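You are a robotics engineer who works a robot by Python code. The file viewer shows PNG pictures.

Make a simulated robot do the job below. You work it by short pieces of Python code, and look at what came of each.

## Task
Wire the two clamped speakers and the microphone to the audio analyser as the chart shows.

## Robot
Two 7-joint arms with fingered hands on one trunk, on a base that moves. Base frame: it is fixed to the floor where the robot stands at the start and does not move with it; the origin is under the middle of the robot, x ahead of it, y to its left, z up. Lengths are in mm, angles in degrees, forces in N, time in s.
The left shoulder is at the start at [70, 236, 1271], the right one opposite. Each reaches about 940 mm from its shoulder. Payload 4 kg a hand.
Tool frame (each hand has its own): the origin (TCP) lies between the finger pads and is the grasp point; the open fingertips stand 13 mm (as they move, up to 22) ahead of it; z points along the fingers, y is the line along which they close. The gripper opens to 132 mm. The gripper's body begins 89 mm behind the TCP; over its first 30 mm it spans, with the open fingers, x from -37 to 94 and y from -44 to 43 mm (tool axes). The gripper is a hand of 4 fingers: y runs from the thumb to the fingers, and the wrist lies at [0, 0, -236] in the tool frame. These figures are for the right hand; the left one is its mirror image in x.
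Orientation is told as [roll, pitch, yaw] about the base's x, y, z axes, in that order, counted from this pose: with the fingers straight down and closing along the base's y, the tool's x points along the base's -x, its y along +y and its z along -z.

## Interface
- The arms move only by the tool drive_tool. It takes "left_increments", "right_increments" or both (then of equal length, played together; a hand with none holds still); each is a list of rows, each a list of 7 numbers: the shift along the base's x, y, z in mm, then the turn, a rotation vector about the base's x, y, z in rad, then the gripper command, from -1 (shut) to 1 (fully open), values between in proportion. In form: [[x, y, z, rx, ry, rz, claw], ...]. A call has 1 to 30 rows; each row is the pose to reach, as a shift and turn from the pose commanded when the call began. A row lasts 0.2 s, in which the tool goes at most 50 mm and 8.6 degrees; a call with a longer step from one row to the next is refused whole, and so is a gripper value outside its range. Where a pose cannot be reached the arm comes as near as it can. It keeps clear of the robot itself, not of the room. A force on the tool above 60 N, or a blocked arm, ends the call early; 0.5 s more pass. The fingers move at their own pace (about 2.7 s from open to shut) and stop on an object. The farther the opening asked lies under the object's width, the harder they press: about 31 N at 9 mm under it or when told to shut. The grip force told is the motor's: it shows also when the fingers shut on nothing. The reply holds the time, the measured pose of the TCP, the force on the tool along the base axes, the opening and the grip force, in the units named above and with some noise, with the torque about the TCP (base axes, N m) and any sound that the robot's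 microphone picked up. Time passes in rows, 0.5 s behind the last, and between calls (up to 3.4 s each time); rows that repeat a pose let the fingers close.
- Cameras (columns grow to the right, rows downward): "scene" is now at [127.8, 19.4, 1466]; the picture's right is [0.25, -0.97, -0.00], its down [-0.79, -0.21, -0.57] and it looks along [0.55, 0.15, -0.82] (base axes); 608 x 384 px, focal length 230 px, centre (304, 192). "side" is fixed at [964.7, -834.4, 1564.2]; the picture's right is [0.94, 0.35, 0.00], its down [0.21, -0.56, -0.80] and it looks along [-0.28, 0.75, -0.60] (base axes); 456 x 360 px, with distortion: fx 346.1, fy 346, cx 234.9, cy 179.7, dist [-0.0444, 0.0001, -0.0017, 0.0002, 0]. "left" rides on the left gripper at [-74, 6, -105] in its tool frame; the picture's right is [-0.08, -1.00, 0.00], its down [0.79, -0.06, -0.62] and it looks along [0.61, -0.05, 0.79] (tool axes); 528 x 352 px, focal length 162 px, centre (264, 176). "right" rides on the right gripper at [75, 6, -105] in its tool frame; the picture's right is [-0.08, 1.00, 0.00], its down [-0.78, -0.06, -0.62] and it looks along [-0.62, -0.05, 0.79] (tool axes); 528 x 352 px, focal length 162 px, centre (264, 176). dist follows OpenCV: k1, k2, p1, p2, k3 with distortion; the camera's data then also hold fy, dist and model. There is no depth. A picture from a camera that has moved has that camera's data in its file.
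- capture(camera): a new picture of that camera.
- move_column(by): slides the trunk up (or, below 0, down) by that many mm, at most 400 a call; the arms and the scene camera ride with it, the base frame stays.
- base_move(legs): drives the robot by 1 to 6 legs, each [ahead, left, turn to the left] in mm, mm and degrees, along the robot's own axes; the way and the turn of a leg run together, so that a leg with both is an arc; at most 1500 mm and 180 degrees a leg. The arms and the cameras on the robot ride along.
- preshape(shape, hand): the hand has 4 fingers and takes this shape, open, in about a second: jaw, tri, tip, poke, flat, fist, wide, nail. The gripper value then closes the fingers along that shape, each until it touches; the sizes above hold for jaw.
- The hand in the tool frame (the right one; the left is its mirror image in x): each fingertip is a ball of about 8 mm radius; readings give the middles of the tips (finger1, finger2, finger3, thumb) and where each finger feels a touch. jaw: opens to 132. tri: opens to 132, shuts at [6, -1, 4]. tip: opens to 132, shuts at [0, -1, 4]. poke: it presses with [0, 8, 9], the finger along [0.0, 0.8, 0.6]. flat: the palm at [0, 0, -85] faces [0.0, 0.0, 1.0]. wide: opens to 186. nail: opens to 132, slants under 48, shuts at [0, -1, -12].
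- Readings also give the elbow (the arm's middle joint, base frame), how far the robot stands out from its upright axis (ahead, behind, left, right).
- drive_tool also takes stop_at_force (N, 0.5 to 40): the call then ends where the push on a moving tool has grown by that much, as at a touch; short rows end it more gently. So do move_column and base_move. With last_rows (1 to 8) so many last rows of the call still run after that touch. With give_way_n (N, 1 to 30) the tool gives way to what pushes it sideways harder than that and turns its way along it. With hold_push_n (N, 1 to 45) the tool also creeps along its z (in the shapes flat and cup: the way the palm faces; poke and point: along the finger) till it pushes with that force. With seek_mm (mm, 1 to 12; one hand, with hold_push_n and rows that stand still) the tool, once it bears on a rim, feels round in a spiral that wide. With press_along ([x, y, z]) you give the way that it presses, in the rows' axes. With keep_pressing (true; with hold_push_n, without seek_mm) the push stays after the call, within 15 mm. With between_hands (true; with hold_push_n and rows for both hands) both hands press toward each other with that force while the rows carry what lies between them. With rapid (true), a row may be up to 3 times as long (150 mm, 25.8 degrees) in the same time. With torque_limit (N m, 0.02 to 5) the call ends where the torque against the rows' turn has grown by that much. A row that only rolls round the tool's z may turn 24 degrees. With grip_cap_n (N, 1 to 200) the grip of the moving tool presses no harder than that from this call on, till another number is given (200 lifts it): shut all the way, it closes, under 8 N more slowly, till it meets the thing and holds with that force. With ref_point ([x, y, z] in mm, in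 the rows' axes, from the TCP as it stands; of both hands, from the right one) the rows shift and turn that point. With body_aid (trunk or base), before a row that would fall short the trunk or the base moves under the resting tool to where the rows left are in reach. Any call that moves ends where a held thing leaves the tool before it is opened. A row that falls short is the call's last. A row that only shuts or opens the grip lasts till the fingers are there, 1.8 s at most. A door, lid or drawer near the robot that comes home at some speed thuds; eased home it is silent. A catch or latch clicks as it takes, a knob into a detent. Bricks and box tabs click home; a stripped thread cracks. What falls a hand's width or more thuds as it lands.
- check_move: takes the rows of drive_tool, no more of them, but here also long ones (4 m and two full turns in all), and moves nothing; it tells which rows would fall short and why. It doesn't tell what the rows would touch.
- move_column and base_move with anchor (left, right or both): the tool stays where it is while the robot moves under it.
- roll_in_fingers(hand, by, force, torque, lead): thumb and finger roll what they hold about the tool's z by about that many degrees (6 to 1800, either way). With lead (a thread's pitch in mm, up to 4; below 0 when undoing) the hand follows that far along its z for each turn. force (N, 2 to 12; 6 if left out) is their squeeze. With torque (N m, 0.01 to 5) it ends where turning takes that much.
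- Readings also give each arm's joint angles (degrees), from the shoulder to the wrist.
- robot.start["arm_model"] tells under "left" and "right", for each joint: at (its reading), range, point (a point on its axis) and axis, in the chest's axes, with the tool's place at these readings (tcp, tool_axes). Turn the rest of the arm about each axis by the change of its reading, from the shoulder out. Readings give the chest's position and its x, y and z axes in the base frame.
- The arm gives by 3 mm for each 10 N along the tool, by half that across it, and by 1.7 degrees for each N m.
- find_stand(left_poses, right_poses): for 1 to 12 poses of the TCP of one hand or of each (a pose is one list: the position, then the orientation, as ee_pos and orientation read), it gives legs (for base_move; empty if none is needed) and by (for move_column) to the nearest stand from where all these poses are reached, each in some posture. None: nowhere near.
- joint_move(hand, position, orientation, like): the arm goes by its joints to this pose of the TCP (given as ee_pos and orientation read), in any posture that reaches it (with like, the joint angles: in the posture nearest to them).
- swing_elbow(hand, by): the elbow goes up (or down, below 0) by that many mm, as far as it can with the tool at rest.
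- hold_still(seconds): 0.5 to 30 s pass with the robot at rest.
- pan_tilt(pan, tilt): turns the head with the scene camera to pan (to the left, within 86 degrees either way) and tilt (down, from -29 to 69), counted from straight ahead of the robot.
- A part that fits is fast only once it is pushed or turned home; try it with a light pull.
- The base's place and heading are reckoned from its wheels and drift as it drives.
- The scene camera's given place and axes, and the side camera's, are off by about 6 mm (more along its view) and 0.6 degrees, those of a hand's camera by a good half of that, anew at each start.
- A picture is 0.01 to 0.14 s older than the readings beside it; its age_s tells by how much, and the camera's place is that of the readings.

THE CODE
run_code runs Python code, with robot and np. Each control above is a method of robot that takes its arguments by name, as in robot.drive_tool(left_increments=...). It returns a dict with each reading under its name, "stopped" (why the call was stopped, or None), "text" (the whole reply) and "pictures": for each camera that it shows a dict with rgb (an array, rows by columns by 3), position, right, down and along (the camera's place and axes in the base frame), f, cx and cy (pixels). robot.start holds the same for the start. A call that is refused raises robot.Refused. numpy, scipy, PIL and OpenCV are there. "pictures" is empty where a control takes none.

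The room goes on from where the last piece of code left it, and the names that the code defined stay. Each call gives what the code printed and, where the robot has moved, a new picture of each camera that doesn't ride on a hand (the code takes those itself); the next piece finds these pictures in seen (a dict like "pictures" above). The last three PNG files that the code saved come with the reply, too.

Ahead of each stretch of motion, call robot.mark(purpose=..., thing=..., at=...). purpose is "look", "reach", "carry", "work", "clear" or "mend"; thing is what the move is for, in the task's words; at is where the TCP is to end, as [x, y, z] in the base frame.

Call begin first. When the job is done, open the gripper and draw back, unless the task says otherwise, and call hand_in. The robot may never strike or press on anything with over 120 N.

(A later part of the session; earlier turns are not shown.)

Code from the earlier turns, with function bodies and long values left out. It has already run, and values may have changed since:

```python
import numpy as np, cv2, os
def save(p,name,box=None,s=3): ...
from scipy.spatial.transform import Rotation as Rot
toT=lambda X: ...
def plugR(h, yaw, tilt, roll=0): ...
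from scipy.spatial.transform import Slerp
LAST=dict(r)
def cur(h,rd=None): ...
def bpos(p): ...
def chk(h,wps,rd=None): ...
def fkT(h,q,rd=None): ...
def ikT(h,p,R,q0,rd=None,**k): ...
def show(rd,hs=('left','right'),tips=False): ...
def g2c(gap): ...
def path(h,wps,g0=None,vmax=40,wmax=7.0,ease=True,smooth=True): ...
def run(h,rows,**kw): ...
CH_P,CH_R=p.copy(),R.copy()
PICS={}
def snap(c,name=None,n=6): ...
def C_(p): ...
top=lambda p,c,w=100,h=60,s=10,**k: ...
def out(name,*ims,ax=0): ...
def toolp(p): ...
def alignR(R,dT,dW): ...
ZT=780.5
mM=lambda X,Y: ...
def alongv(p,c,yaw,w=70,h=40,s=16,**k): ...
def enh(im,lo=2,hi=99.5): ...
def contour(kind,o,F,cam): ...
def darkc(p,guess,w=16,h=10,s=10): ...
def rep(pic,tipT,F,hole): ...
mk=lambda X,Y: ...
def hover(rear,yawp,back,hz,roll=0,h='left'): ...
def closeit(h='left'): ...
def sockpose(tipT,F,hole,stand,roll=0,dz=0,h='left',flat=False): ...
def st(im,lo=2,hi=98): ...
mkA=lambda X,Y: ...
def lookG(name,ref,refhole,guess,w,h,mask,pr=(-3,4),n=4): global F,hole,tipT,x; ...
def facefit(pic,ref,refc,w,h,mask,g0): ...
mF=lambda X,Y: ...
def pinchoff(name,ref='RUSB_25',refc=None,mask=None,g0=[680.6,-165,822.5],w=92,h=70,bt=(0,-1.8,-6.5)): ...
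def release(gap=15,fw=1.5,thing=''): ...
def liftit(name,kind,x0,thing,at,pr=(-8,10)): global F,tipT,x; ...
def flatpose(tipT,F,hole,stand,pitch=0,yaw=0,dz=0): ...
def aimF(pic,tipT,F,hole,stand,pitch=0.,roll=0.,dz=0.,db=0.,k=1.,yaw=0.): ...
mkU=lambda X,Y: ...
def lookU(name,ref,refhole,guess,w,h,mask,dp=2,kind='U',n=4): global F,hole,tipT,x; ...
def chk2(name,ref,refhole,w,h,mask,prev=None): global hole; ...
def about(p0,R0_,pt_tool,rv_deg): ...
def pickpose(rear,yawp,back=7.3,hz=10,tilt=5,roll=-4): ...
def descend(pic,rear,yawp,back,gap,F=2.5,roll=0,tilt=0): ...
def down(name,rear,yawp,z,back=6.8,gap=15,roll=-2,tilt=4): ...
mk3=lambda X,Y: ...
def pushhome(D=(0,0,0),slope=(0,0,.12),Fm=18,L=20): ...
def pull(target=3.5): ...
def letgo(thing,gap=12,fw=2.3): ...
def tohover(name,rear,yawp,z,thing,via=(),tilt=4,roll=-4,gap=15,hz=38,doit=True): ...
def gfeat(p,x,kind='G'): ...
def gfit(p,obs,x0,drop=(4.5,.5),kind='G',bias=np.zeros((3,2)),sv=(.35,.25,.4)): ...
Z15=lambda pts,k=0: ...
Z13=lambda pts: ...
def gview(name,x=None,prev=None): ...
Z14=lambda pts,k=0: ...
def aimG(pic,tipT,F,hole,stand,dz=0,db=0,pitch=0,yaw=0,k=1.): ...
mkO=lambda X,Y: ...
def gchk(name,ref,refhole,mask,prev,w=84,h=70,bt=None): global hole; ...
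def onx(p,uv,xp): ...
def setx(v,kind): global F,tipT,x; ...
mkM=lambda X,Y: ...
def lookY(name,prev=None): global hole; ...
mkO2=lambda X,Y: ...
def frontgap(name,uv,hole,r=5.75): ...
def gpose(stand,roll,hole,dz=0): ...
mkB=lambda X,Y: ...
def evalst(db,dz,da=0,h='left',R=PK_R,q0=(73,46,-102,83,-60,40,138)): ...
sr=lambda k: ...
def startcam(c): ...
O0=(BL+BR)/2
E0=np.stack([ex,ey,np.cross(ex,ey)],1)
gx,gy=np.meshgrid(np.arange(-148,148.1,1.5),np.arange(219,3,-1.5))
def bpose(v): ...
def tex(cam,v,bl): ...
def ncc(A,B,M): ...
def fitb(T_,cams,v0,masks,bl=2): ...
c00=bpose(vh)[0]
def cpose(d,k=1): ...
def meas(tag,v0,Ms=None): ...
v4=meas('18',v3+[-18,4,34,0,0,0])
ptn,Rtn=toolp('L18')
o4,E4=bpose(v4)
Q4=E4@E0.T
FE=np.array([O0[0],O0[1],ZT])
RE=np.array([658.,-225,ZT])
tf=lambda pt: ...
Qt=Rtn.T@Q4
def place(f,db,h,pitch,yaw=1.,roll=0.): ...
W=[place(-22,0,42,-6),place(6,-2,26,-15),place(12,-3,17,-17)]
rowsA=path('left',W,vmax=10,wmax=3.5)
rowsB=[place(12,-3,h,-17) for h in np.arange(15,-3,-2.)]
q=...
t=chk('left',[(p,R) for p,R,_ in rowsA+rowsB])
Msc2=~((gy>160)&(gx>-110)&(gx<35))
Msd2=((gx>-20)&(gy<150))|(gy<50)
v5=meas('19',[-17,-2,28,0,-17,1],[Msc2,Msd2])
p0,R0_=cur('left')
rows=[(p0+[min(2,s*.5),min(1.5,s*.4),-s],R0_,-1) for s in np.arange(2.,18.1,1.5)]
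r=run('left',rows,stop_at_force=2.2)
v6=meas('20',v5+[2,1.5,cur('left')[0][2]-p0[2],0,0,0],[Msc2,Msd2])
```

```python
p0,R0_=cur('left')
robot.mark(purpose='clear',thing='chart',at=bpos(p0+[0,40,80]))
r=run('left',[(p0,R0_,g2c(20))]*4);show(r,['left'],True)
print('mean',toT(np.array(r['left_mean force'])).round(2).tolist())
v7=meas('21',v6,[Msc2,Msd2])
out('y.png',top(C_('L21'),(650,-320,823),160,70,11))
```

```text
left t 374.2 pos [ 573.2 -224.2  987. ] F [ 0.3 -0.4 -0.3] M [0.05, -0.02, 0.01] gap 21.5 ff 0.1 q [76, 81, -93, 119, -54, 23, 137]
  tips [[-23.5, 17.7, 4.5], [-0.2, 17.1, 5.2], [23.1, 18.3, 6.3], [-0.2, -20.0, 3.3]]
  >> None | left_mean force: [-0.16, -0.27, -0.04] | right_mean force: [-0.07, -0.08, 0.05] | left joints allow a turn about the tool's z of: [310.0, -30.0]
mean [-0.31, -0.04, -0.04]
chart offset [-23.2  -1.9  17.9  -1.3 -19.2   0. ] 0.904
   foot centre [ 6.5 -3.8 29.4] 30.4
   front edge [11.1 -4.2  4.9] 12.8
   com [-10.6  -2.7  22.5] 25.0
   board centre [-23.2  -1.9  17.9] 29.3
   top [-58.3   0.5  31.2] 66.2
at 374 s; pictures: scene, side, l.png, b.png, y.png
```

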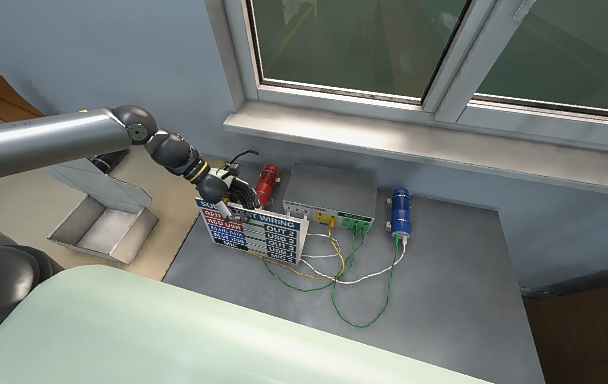

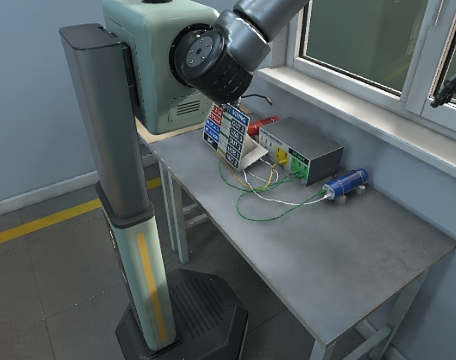

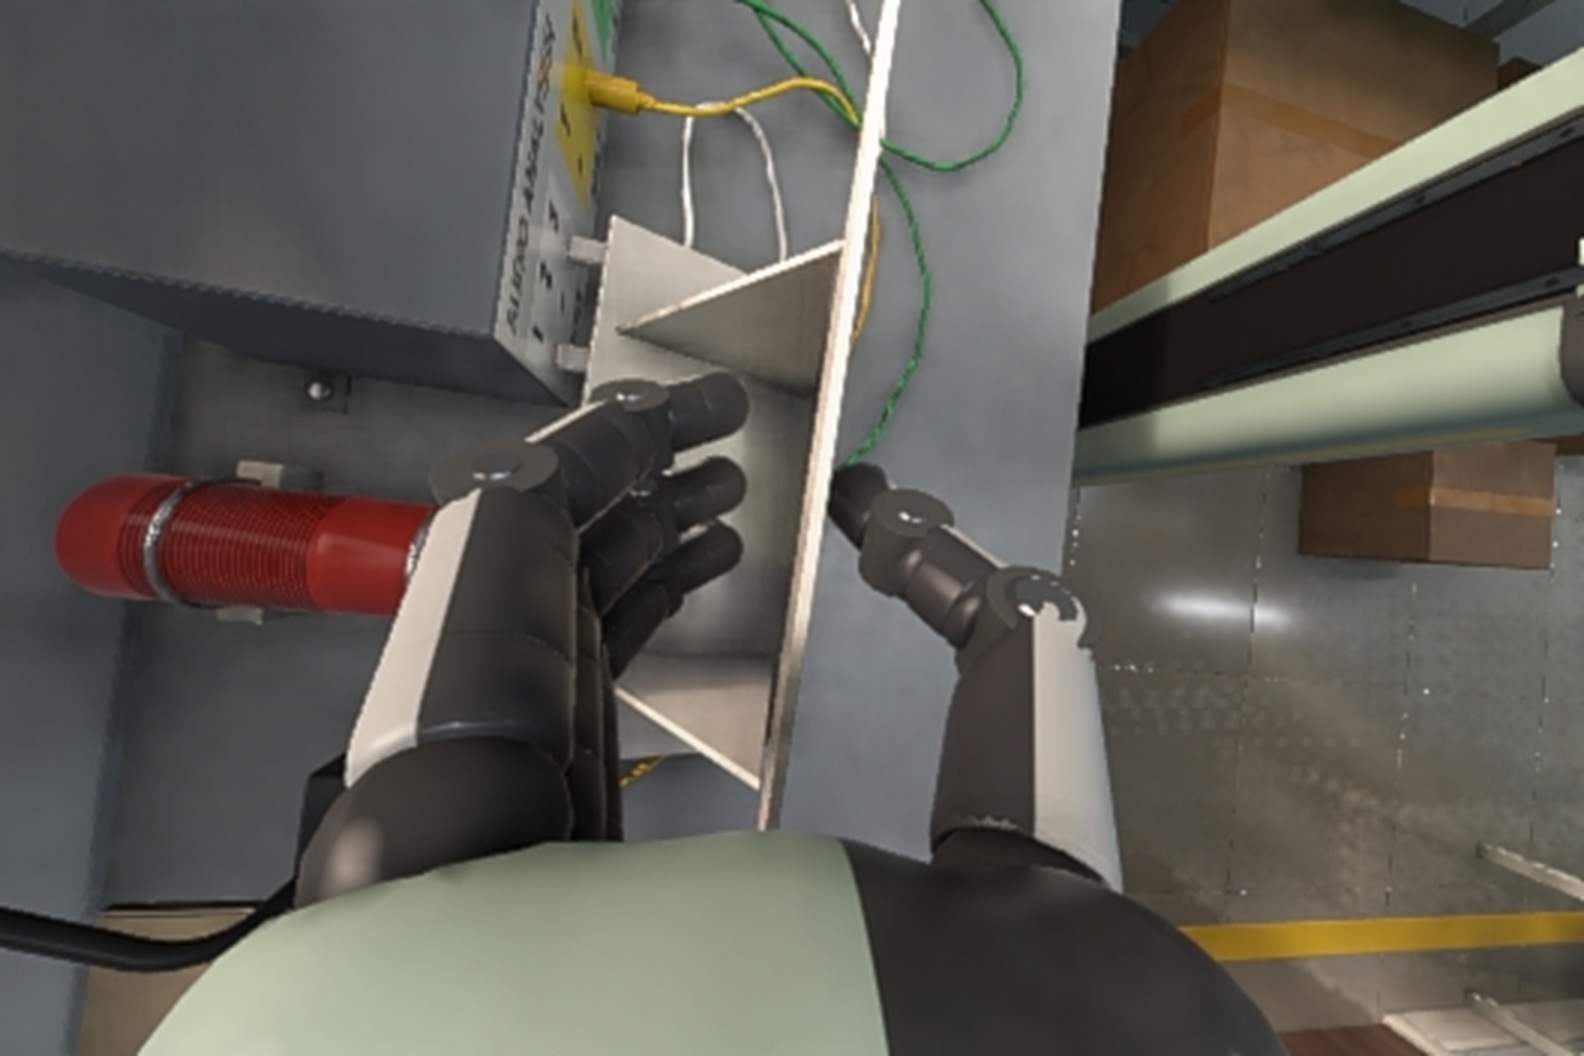

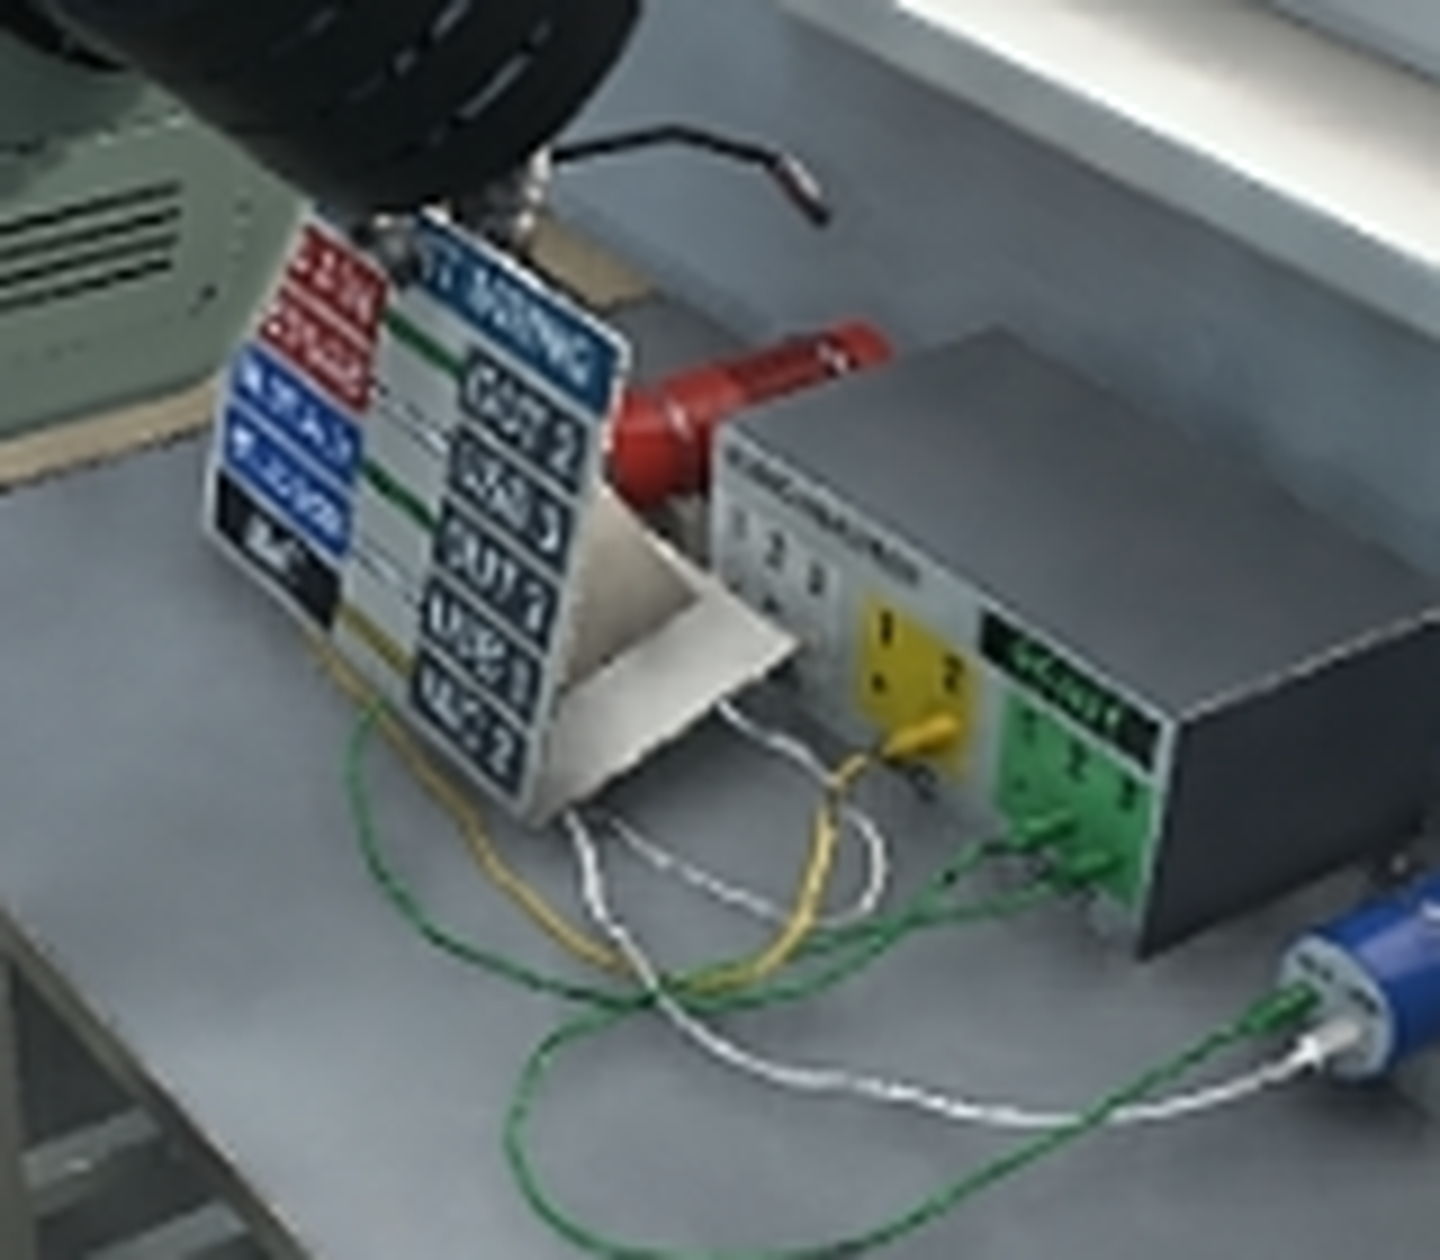

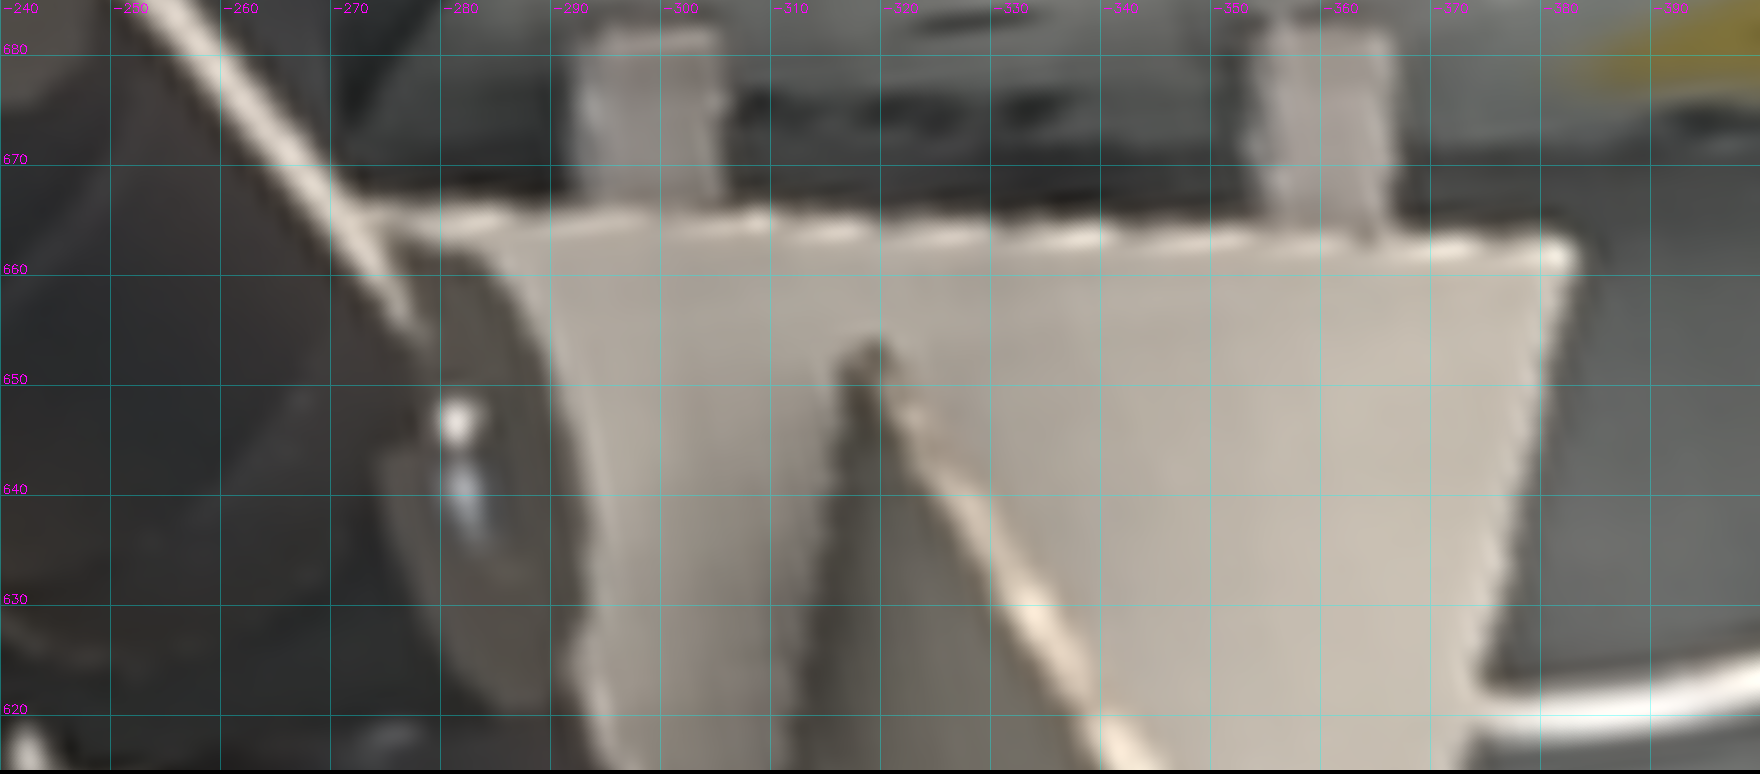

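```python
pt7,Rt7=toolp('L21');p0,R0_=cur('left')
o7,E7=bpose(v7);Q7=E7@E0.T
nb=-E7[:,2] if E7[0,2]<0 else E7[:,2]
print('board normal',nb.round(3).tolist(),'tool y',Rt7[:,1].round(3).tolist(),'tcp to face',((pt7-o7)@nb).round(1),'up',((pt7-o7)@E7[:,1]+110).round(1),'along',((pt7-o7)@E7[:,0]).round(1))
o6,E6=bpose(v6);n6=-E6[:,2] if E6[0,2]<0 else E6[:,2];print('when gripped',((toolp('L20')[0]-o6)@n6).round(1),((toolp('L20')[0]-o6)@E6[:,1]+110).round(1))
def trace(wps,dz=0,da=0,q=None,v=True,step=3):
    q=np.array(LAST['left_joint angles']) if q is None else q;E_=0;M_=99
    for i,(p,R,g_) in enumerate(path('left',wps)):
        q,e,m=ikT('left',p-[da,0,dz],R,q,it=10,k=.4);E_=max(E_,e);M_=min(M_,m)
        if v and i%step==0: print(p,q.round(),round(e,1),round(m),'elbow',(fkT('left',q)[2][3]+[da,0,dz]).round())
    return round(E_,1),round(M_,1),q.round()
PF=CH_P+[-217,0,0];Rf=CH_R
for tilt in (0,20):
    Rp_=plugR('left',-8,tilt)
    Sx=Slerp([0,1],Rot.from_matrix([Rf,Rp_]))
    W=[(p0+[-10,0,30],R0_,-1),(PF+[60,0,45],Rf,-1),(PF,Rf,-1),(PF+[20,25,60],Rf,0),(PF+[-60,20,85],Sx([.25]).as_matrix()[0],0),(np.array([270,-224,900.]),Sx([.8]).as_matrix()[0],1),(np.array([255,-224,803.]),Rp_,1),(np.array([470,-224,803.]),Rp_,1)]
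    for dz,da in((0,0),(100,0),(180,0),(0,-100),(100,-100),(0,-200)):
        print(tilt,dz,da,trace(W,dz,da,v=False),trace(W[:3],dz,da,v=False))
print(LAST['text'][LAST['text'].find('trunk travel'):][:500])
```

```text
board normal [0.981, -0.036, -0.193] tool y [0.99, 0.051, -0.131] tcp to face 13.2 up 209.6 along -3.8
when gripped 4.5 204.3
0 0 0 (np.float64(109.5), np.float64(0.0), array([ 52.,  58., -95., 125., -68., -37.,  54.])) (np.float64(0.0), np.float64(16.6), array([ 58.,  85., -91., 126., -61.,  28., 138.]))
0 100 0 (np.float64(0.0), np.float64(4.7), array([ 24.,  53., -73., 107., -57., -45.,  28.])) (np.float64(0.0), np.float64(23.3), array([ 44.,  75., -89., 112., -55.,  24., 128.]))
0 180 0 (np.float64(0.0), np.float64(18.7), array([ 17.,  46., -72.,  92., -42., -43.,  11.])) (np.float64(0.0), np.float64(27.0), array([ 35.,  66., -87.,  97., -52.,  23., 121.]))
0 0 -100 (np.float64(16.0), np.float64(0.0), array([  64.,   51., -100.,  110.,  -66.,  -25.,   48.])) (np.float64(0.0), np.float64(13.8), array([ 73.,  73., -99., 110., -65.,  36., 137.]))
0 100 -100 (np.float64(0.0), np.float64(13.4), array([ 42.,  46., -84.,  93., -59., -33.,  29.])) (np.float64(0.0), np.float64(17.8), array([ 57.,  65., -95.,  96., -61.,  32., 128.]))
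0 0 -200 (np.float64(0.0), np.float64(9.0), array([  70.,   43., -102.,   91.,  -65.,  -15.,   40.])) (np.float64(0.0), np.float64(13.5), array([  82.,   58., -107.,   89.,  -67.,   45.,  132.]))
20 0 0 (np.float64(291.4), np.float64(0.0), array([  83.,  -23., -147.,  143.,  -84.,  -80.,  172.])) (np.float64(0.0), np.float64(16.6), array([ 58.,  85., -91., 126., -61.,  28., 138.]))
20 100 0 (np.float64(19.6), np.float64(0.0), array([  1.,  59., -70., 114.,   2., -51., -18.])) (np.float64(0.0), np.float64(23.3), array([ 44.,  75., -89., 112., -55.,  24., 128.]))
20 180 0 (np.float64(0.0), np.float64(11.9), array([  2.,  50., -73.,  98.,   6., -43., -21.])) (np.float64(0.0), np.float64(27.0), array([ 35.,  66., -87.,  97., -52.,  23., 121.]))
20 0 -100 (np.float64(94.9), np.float64(0.0), array([ 29.,  63., -72., 122., -43., -51.,  22.])) (np.float64(0.0), np.float64(13.8), array([ 73.,  73., -99., 110., -65.,  36., 137.]))
20 100 -100 (np.float64(0.0), np.float64(6.2), array([ 18.,  55., -71., 105., -21., -47.,  -1.])) (np.float64(0.0), np.float64(17.8), array([ 57.,  65., -95.,  96., -61.,  32., 128.]))
20 0 -200 (np.float64(0.0), np.float64(1.6), array([ 46.,  55., -79., 107., -49., -41.,  25.])) (np.float64(0.0), np.float64(13.5), array([  82.,   58., -107.,   89.,  -67.,   45.,  132.]))
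trunk travel left (down, up): [-817.0, 123.0]
robot x, y, heading: [472.8, -137.5, 51.3]
stands out: [578.0, 288.0, 645.0, 610.0]
chest position: [476.9, -135.0, 1338.1]
chest axes: [[0.6256, 0.7801, -0.003], [-0.7801, 0.6256, -0.0004], [0.0016, 0.0026, 1.0]]
head pan, tilt: [14.8, 54.9]
at 374 s; pictures: none, as the robot has not moved
```

```python
out('y.png',top(C_('sd21'),(420,-330,782.3),360,280,5,grid=20))
out('z.png',top(C_('L21'),(420,-300,782.3),360,280,5,grid=20))
```

```text
at 374 s; pictures: y.png, z.png
```

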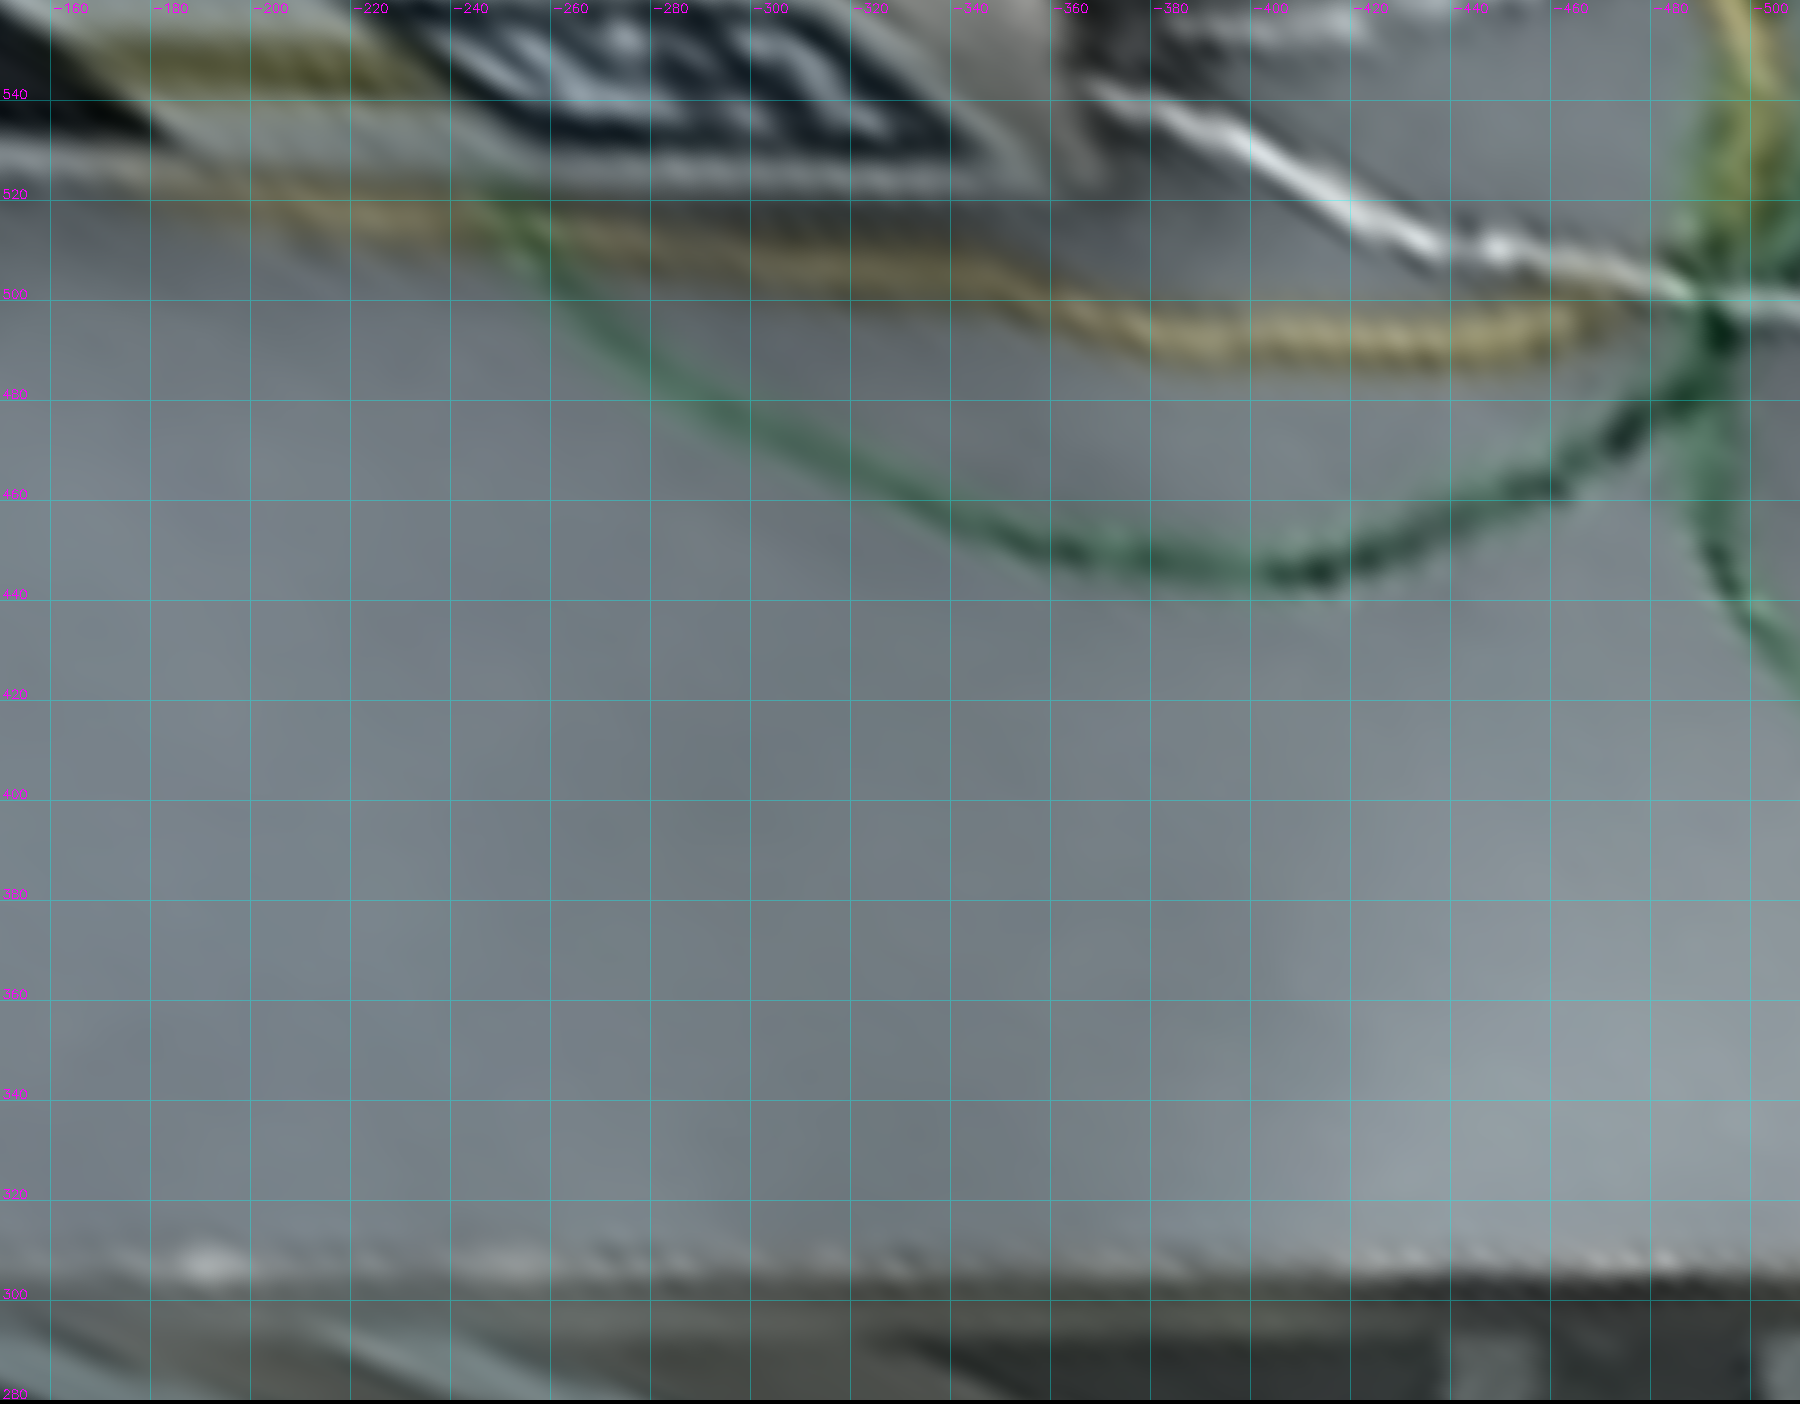

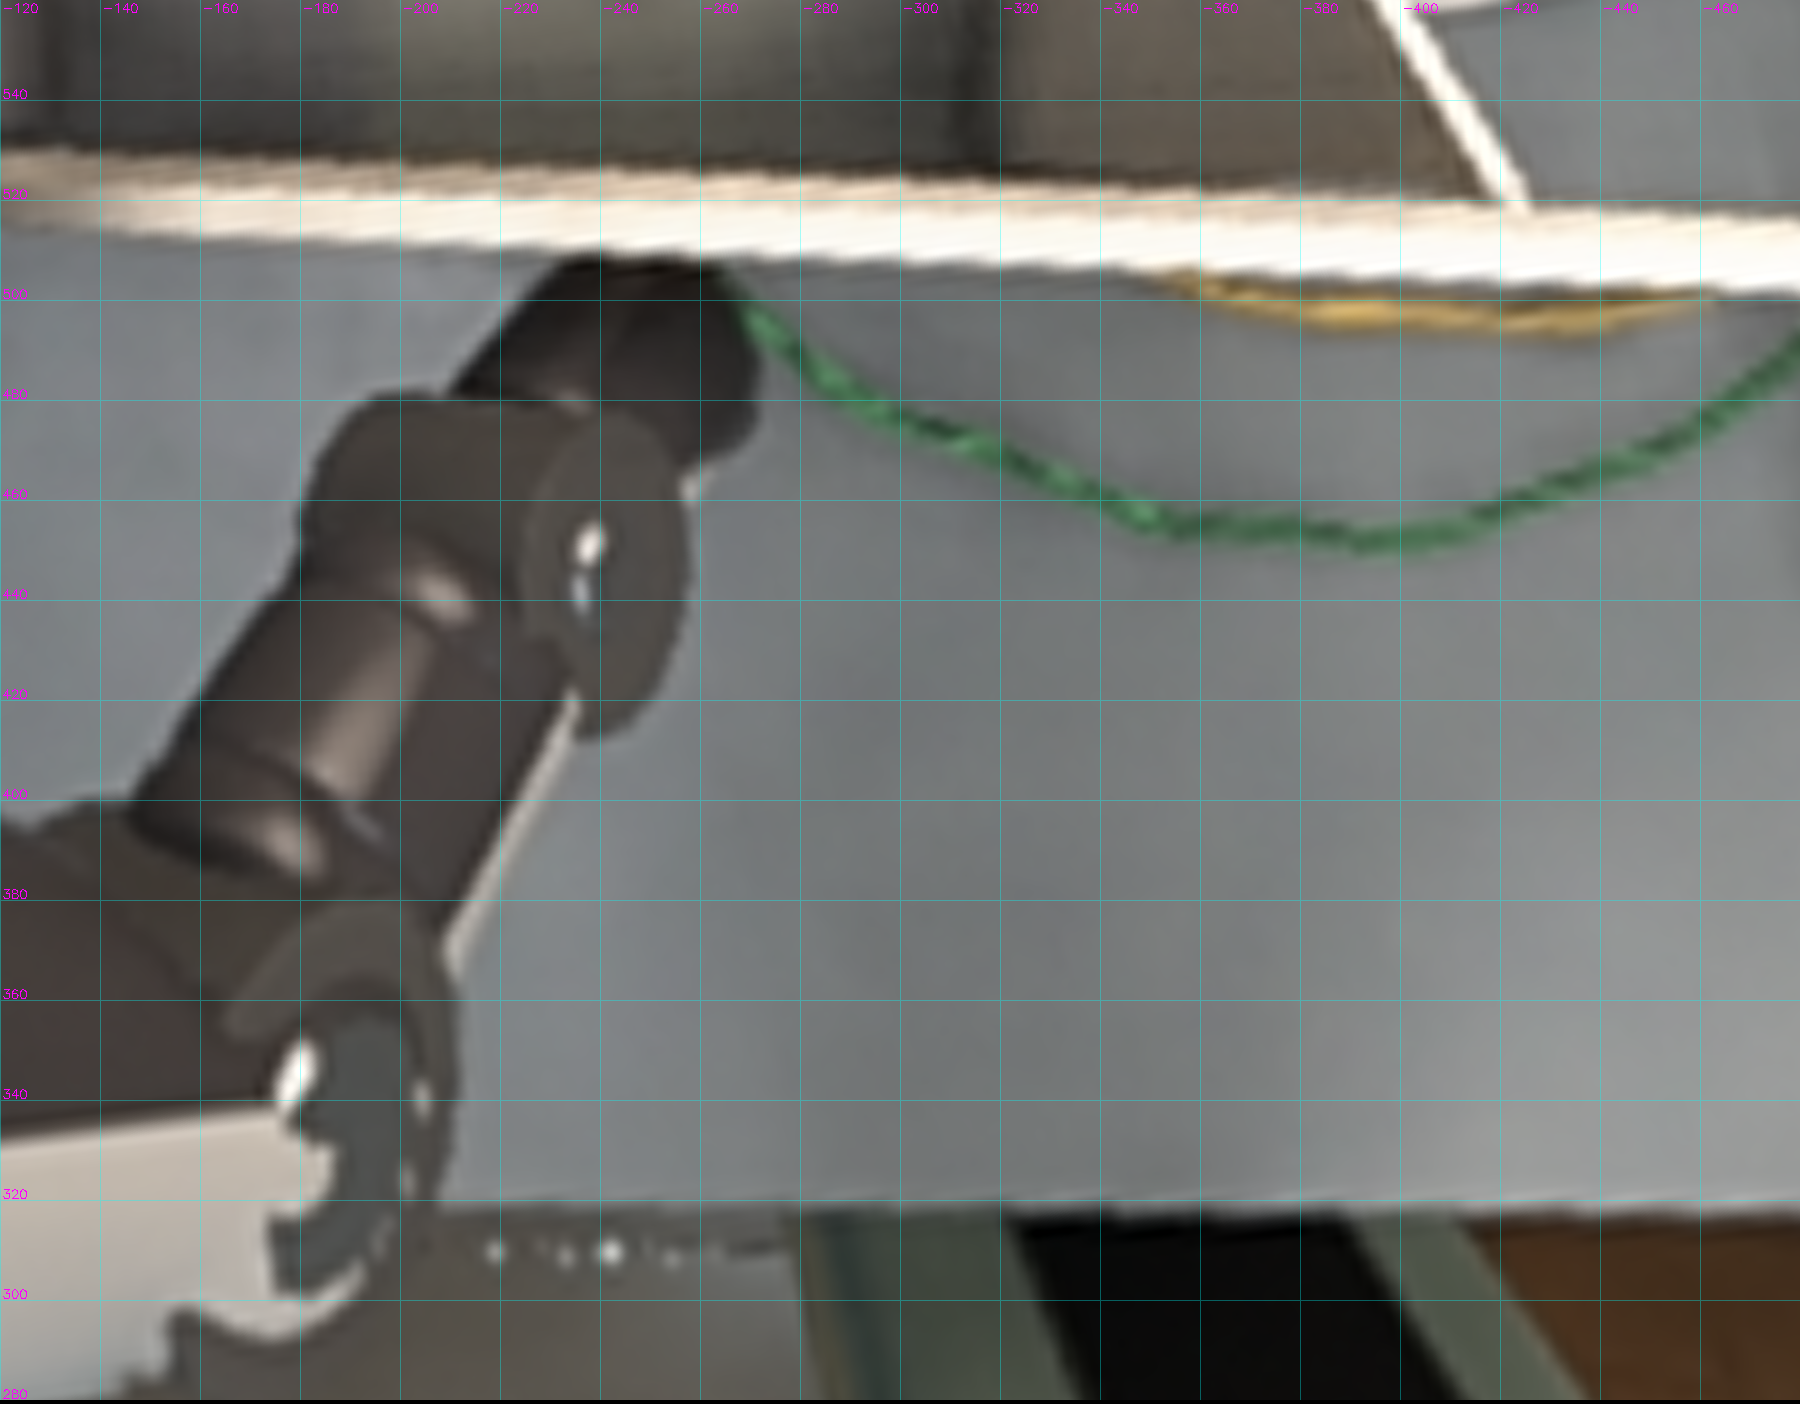

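```python
p0,R0_=cur('left')
Rg=alignR(Rt7,np.array([0,1.,0]),nb)@Rt7.T@R0_
Pg=p0-nb*8.7-E7[:,1]*6
robot.mark(purpose='mend',thing='chart: take it off the plugs to stand it flat',at=bpos(CH_P+[-210,-3,0]))
S_=Slerp([0,1],Rot.from_matrix([R0_,Rg]))
r=run('left',[(p0+(Pg-p0)*k,S_([k]).as_matrix()[0],g2c(20)) for k in(.4,.8,1)]+[(Pg,Rg,-1)]*2);show(r,['left'],True)
if r['left_finger_force']>10 and r['left_finger_gap']<8 and not r['stopped']:
    v8=meas('22',v7,[Msc2,Msd2])
    ptn,Rtn=toolp('L22');p0,R0_=cur('left');o4,E4=bpose(v8);Q4=E4@E0.T;Qt=Rtn.T@Q4
    W=[place(5,-3,26,-17,0),place(-40,-3,38,-10,0),place(-150,-3,36,-2,0),place(-205,-3,24,-.5,0),place(-210,-3,12,-.5,0)]
    rows=path('left',W,vmax=22,wmax=4)
    t=chk('left',[(p,R) for p,R,_ in rows]+[place(-210,-3,-4,0,0)[:2]]);print(t.split('\nleft fingertips')[0])
    if t.startswith('every'):
        r=run('left',rows+[rows[-1]]);show(r,['left'],True);print('elbow',toT(np.array(r['left_elbow'])))
        snap('left','L23',4);snap('side','sd23',6);snap('scene','sc23',6)
        save(PICS['L23'],'l.png',s=3);save(PICS['sd23'],'b.png',(140,80,340,240),8);save(PICS['sc23'],'a.png',(120,140,400,350),6)
```

```text
left t 377.0 pos [ 561.7 -224.1  981.6] F [-0.4 -0.  -0.4] M [-0.0, -0.06, 0.02] gap 2.1 ff 31.1 q [76, 78, -94, 115, -59, 28, 133]
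  tips [[-22.6, 5.4, 3.8], [-0.6, 6.4, 4.0], [23.2, 6.0, 5.0], [0.2, -8.9, 2.5]]
  >> None | left_mean force: [0.03, 0.14, -0.42] | left_touch: [[-22.9, 1.2, 4.3], [-0.2, 0.6, 3.7], [23.0, 1.0, 5.3], [-0.1, -2.2, 1.7]] | right_mean force: [0.57, -0.26, -0.19] | left joints allow a turn about the tool's z of: [300.0, -40.0]
chart offset [-23.8  -0.9  18.6  -1.4 -19.3  -0.3] 0.905
   foot centre [ 5.9 -3.3 30.3] 31.0
   front edge [10.6 -3.2  5.6] 12.4
   com [-11.2  -1.9  23.3] 25.9
   board centre [-23.8  -0.9  18.6] 30.3
   top [-59.2   1.5  32. ] 67.3
every row is in reach
left t 380.0 pos [ 402.4 -229.3  965.3] F [-0.5 -0.3 -1.6] M [0.01, -0.04, 0.04] gap 1.6 ff 30.9 q [67, 86, -96, 128, -61, 28, 140]
  tips [[-22.6, 5.4, 3.8], [-0.6, 6.4, 4.0], [23.2, 6.0, 5.0], [-0.4, -7.5, 2.2]]
  >> None | left_touch: [[-22.6, 0.6, 4.3], [-0.4, 0.6, 4.7], [22.9, 0.7, 4.2], [0.0, -1.3, 3.5]] | left joints allow a turn about the tool's z of: [310.0, -30.0]
elbow [ 313.7  111.7 1314.3]
at 380 s; pictures: scene, side, l.png, b.png, a.png
```

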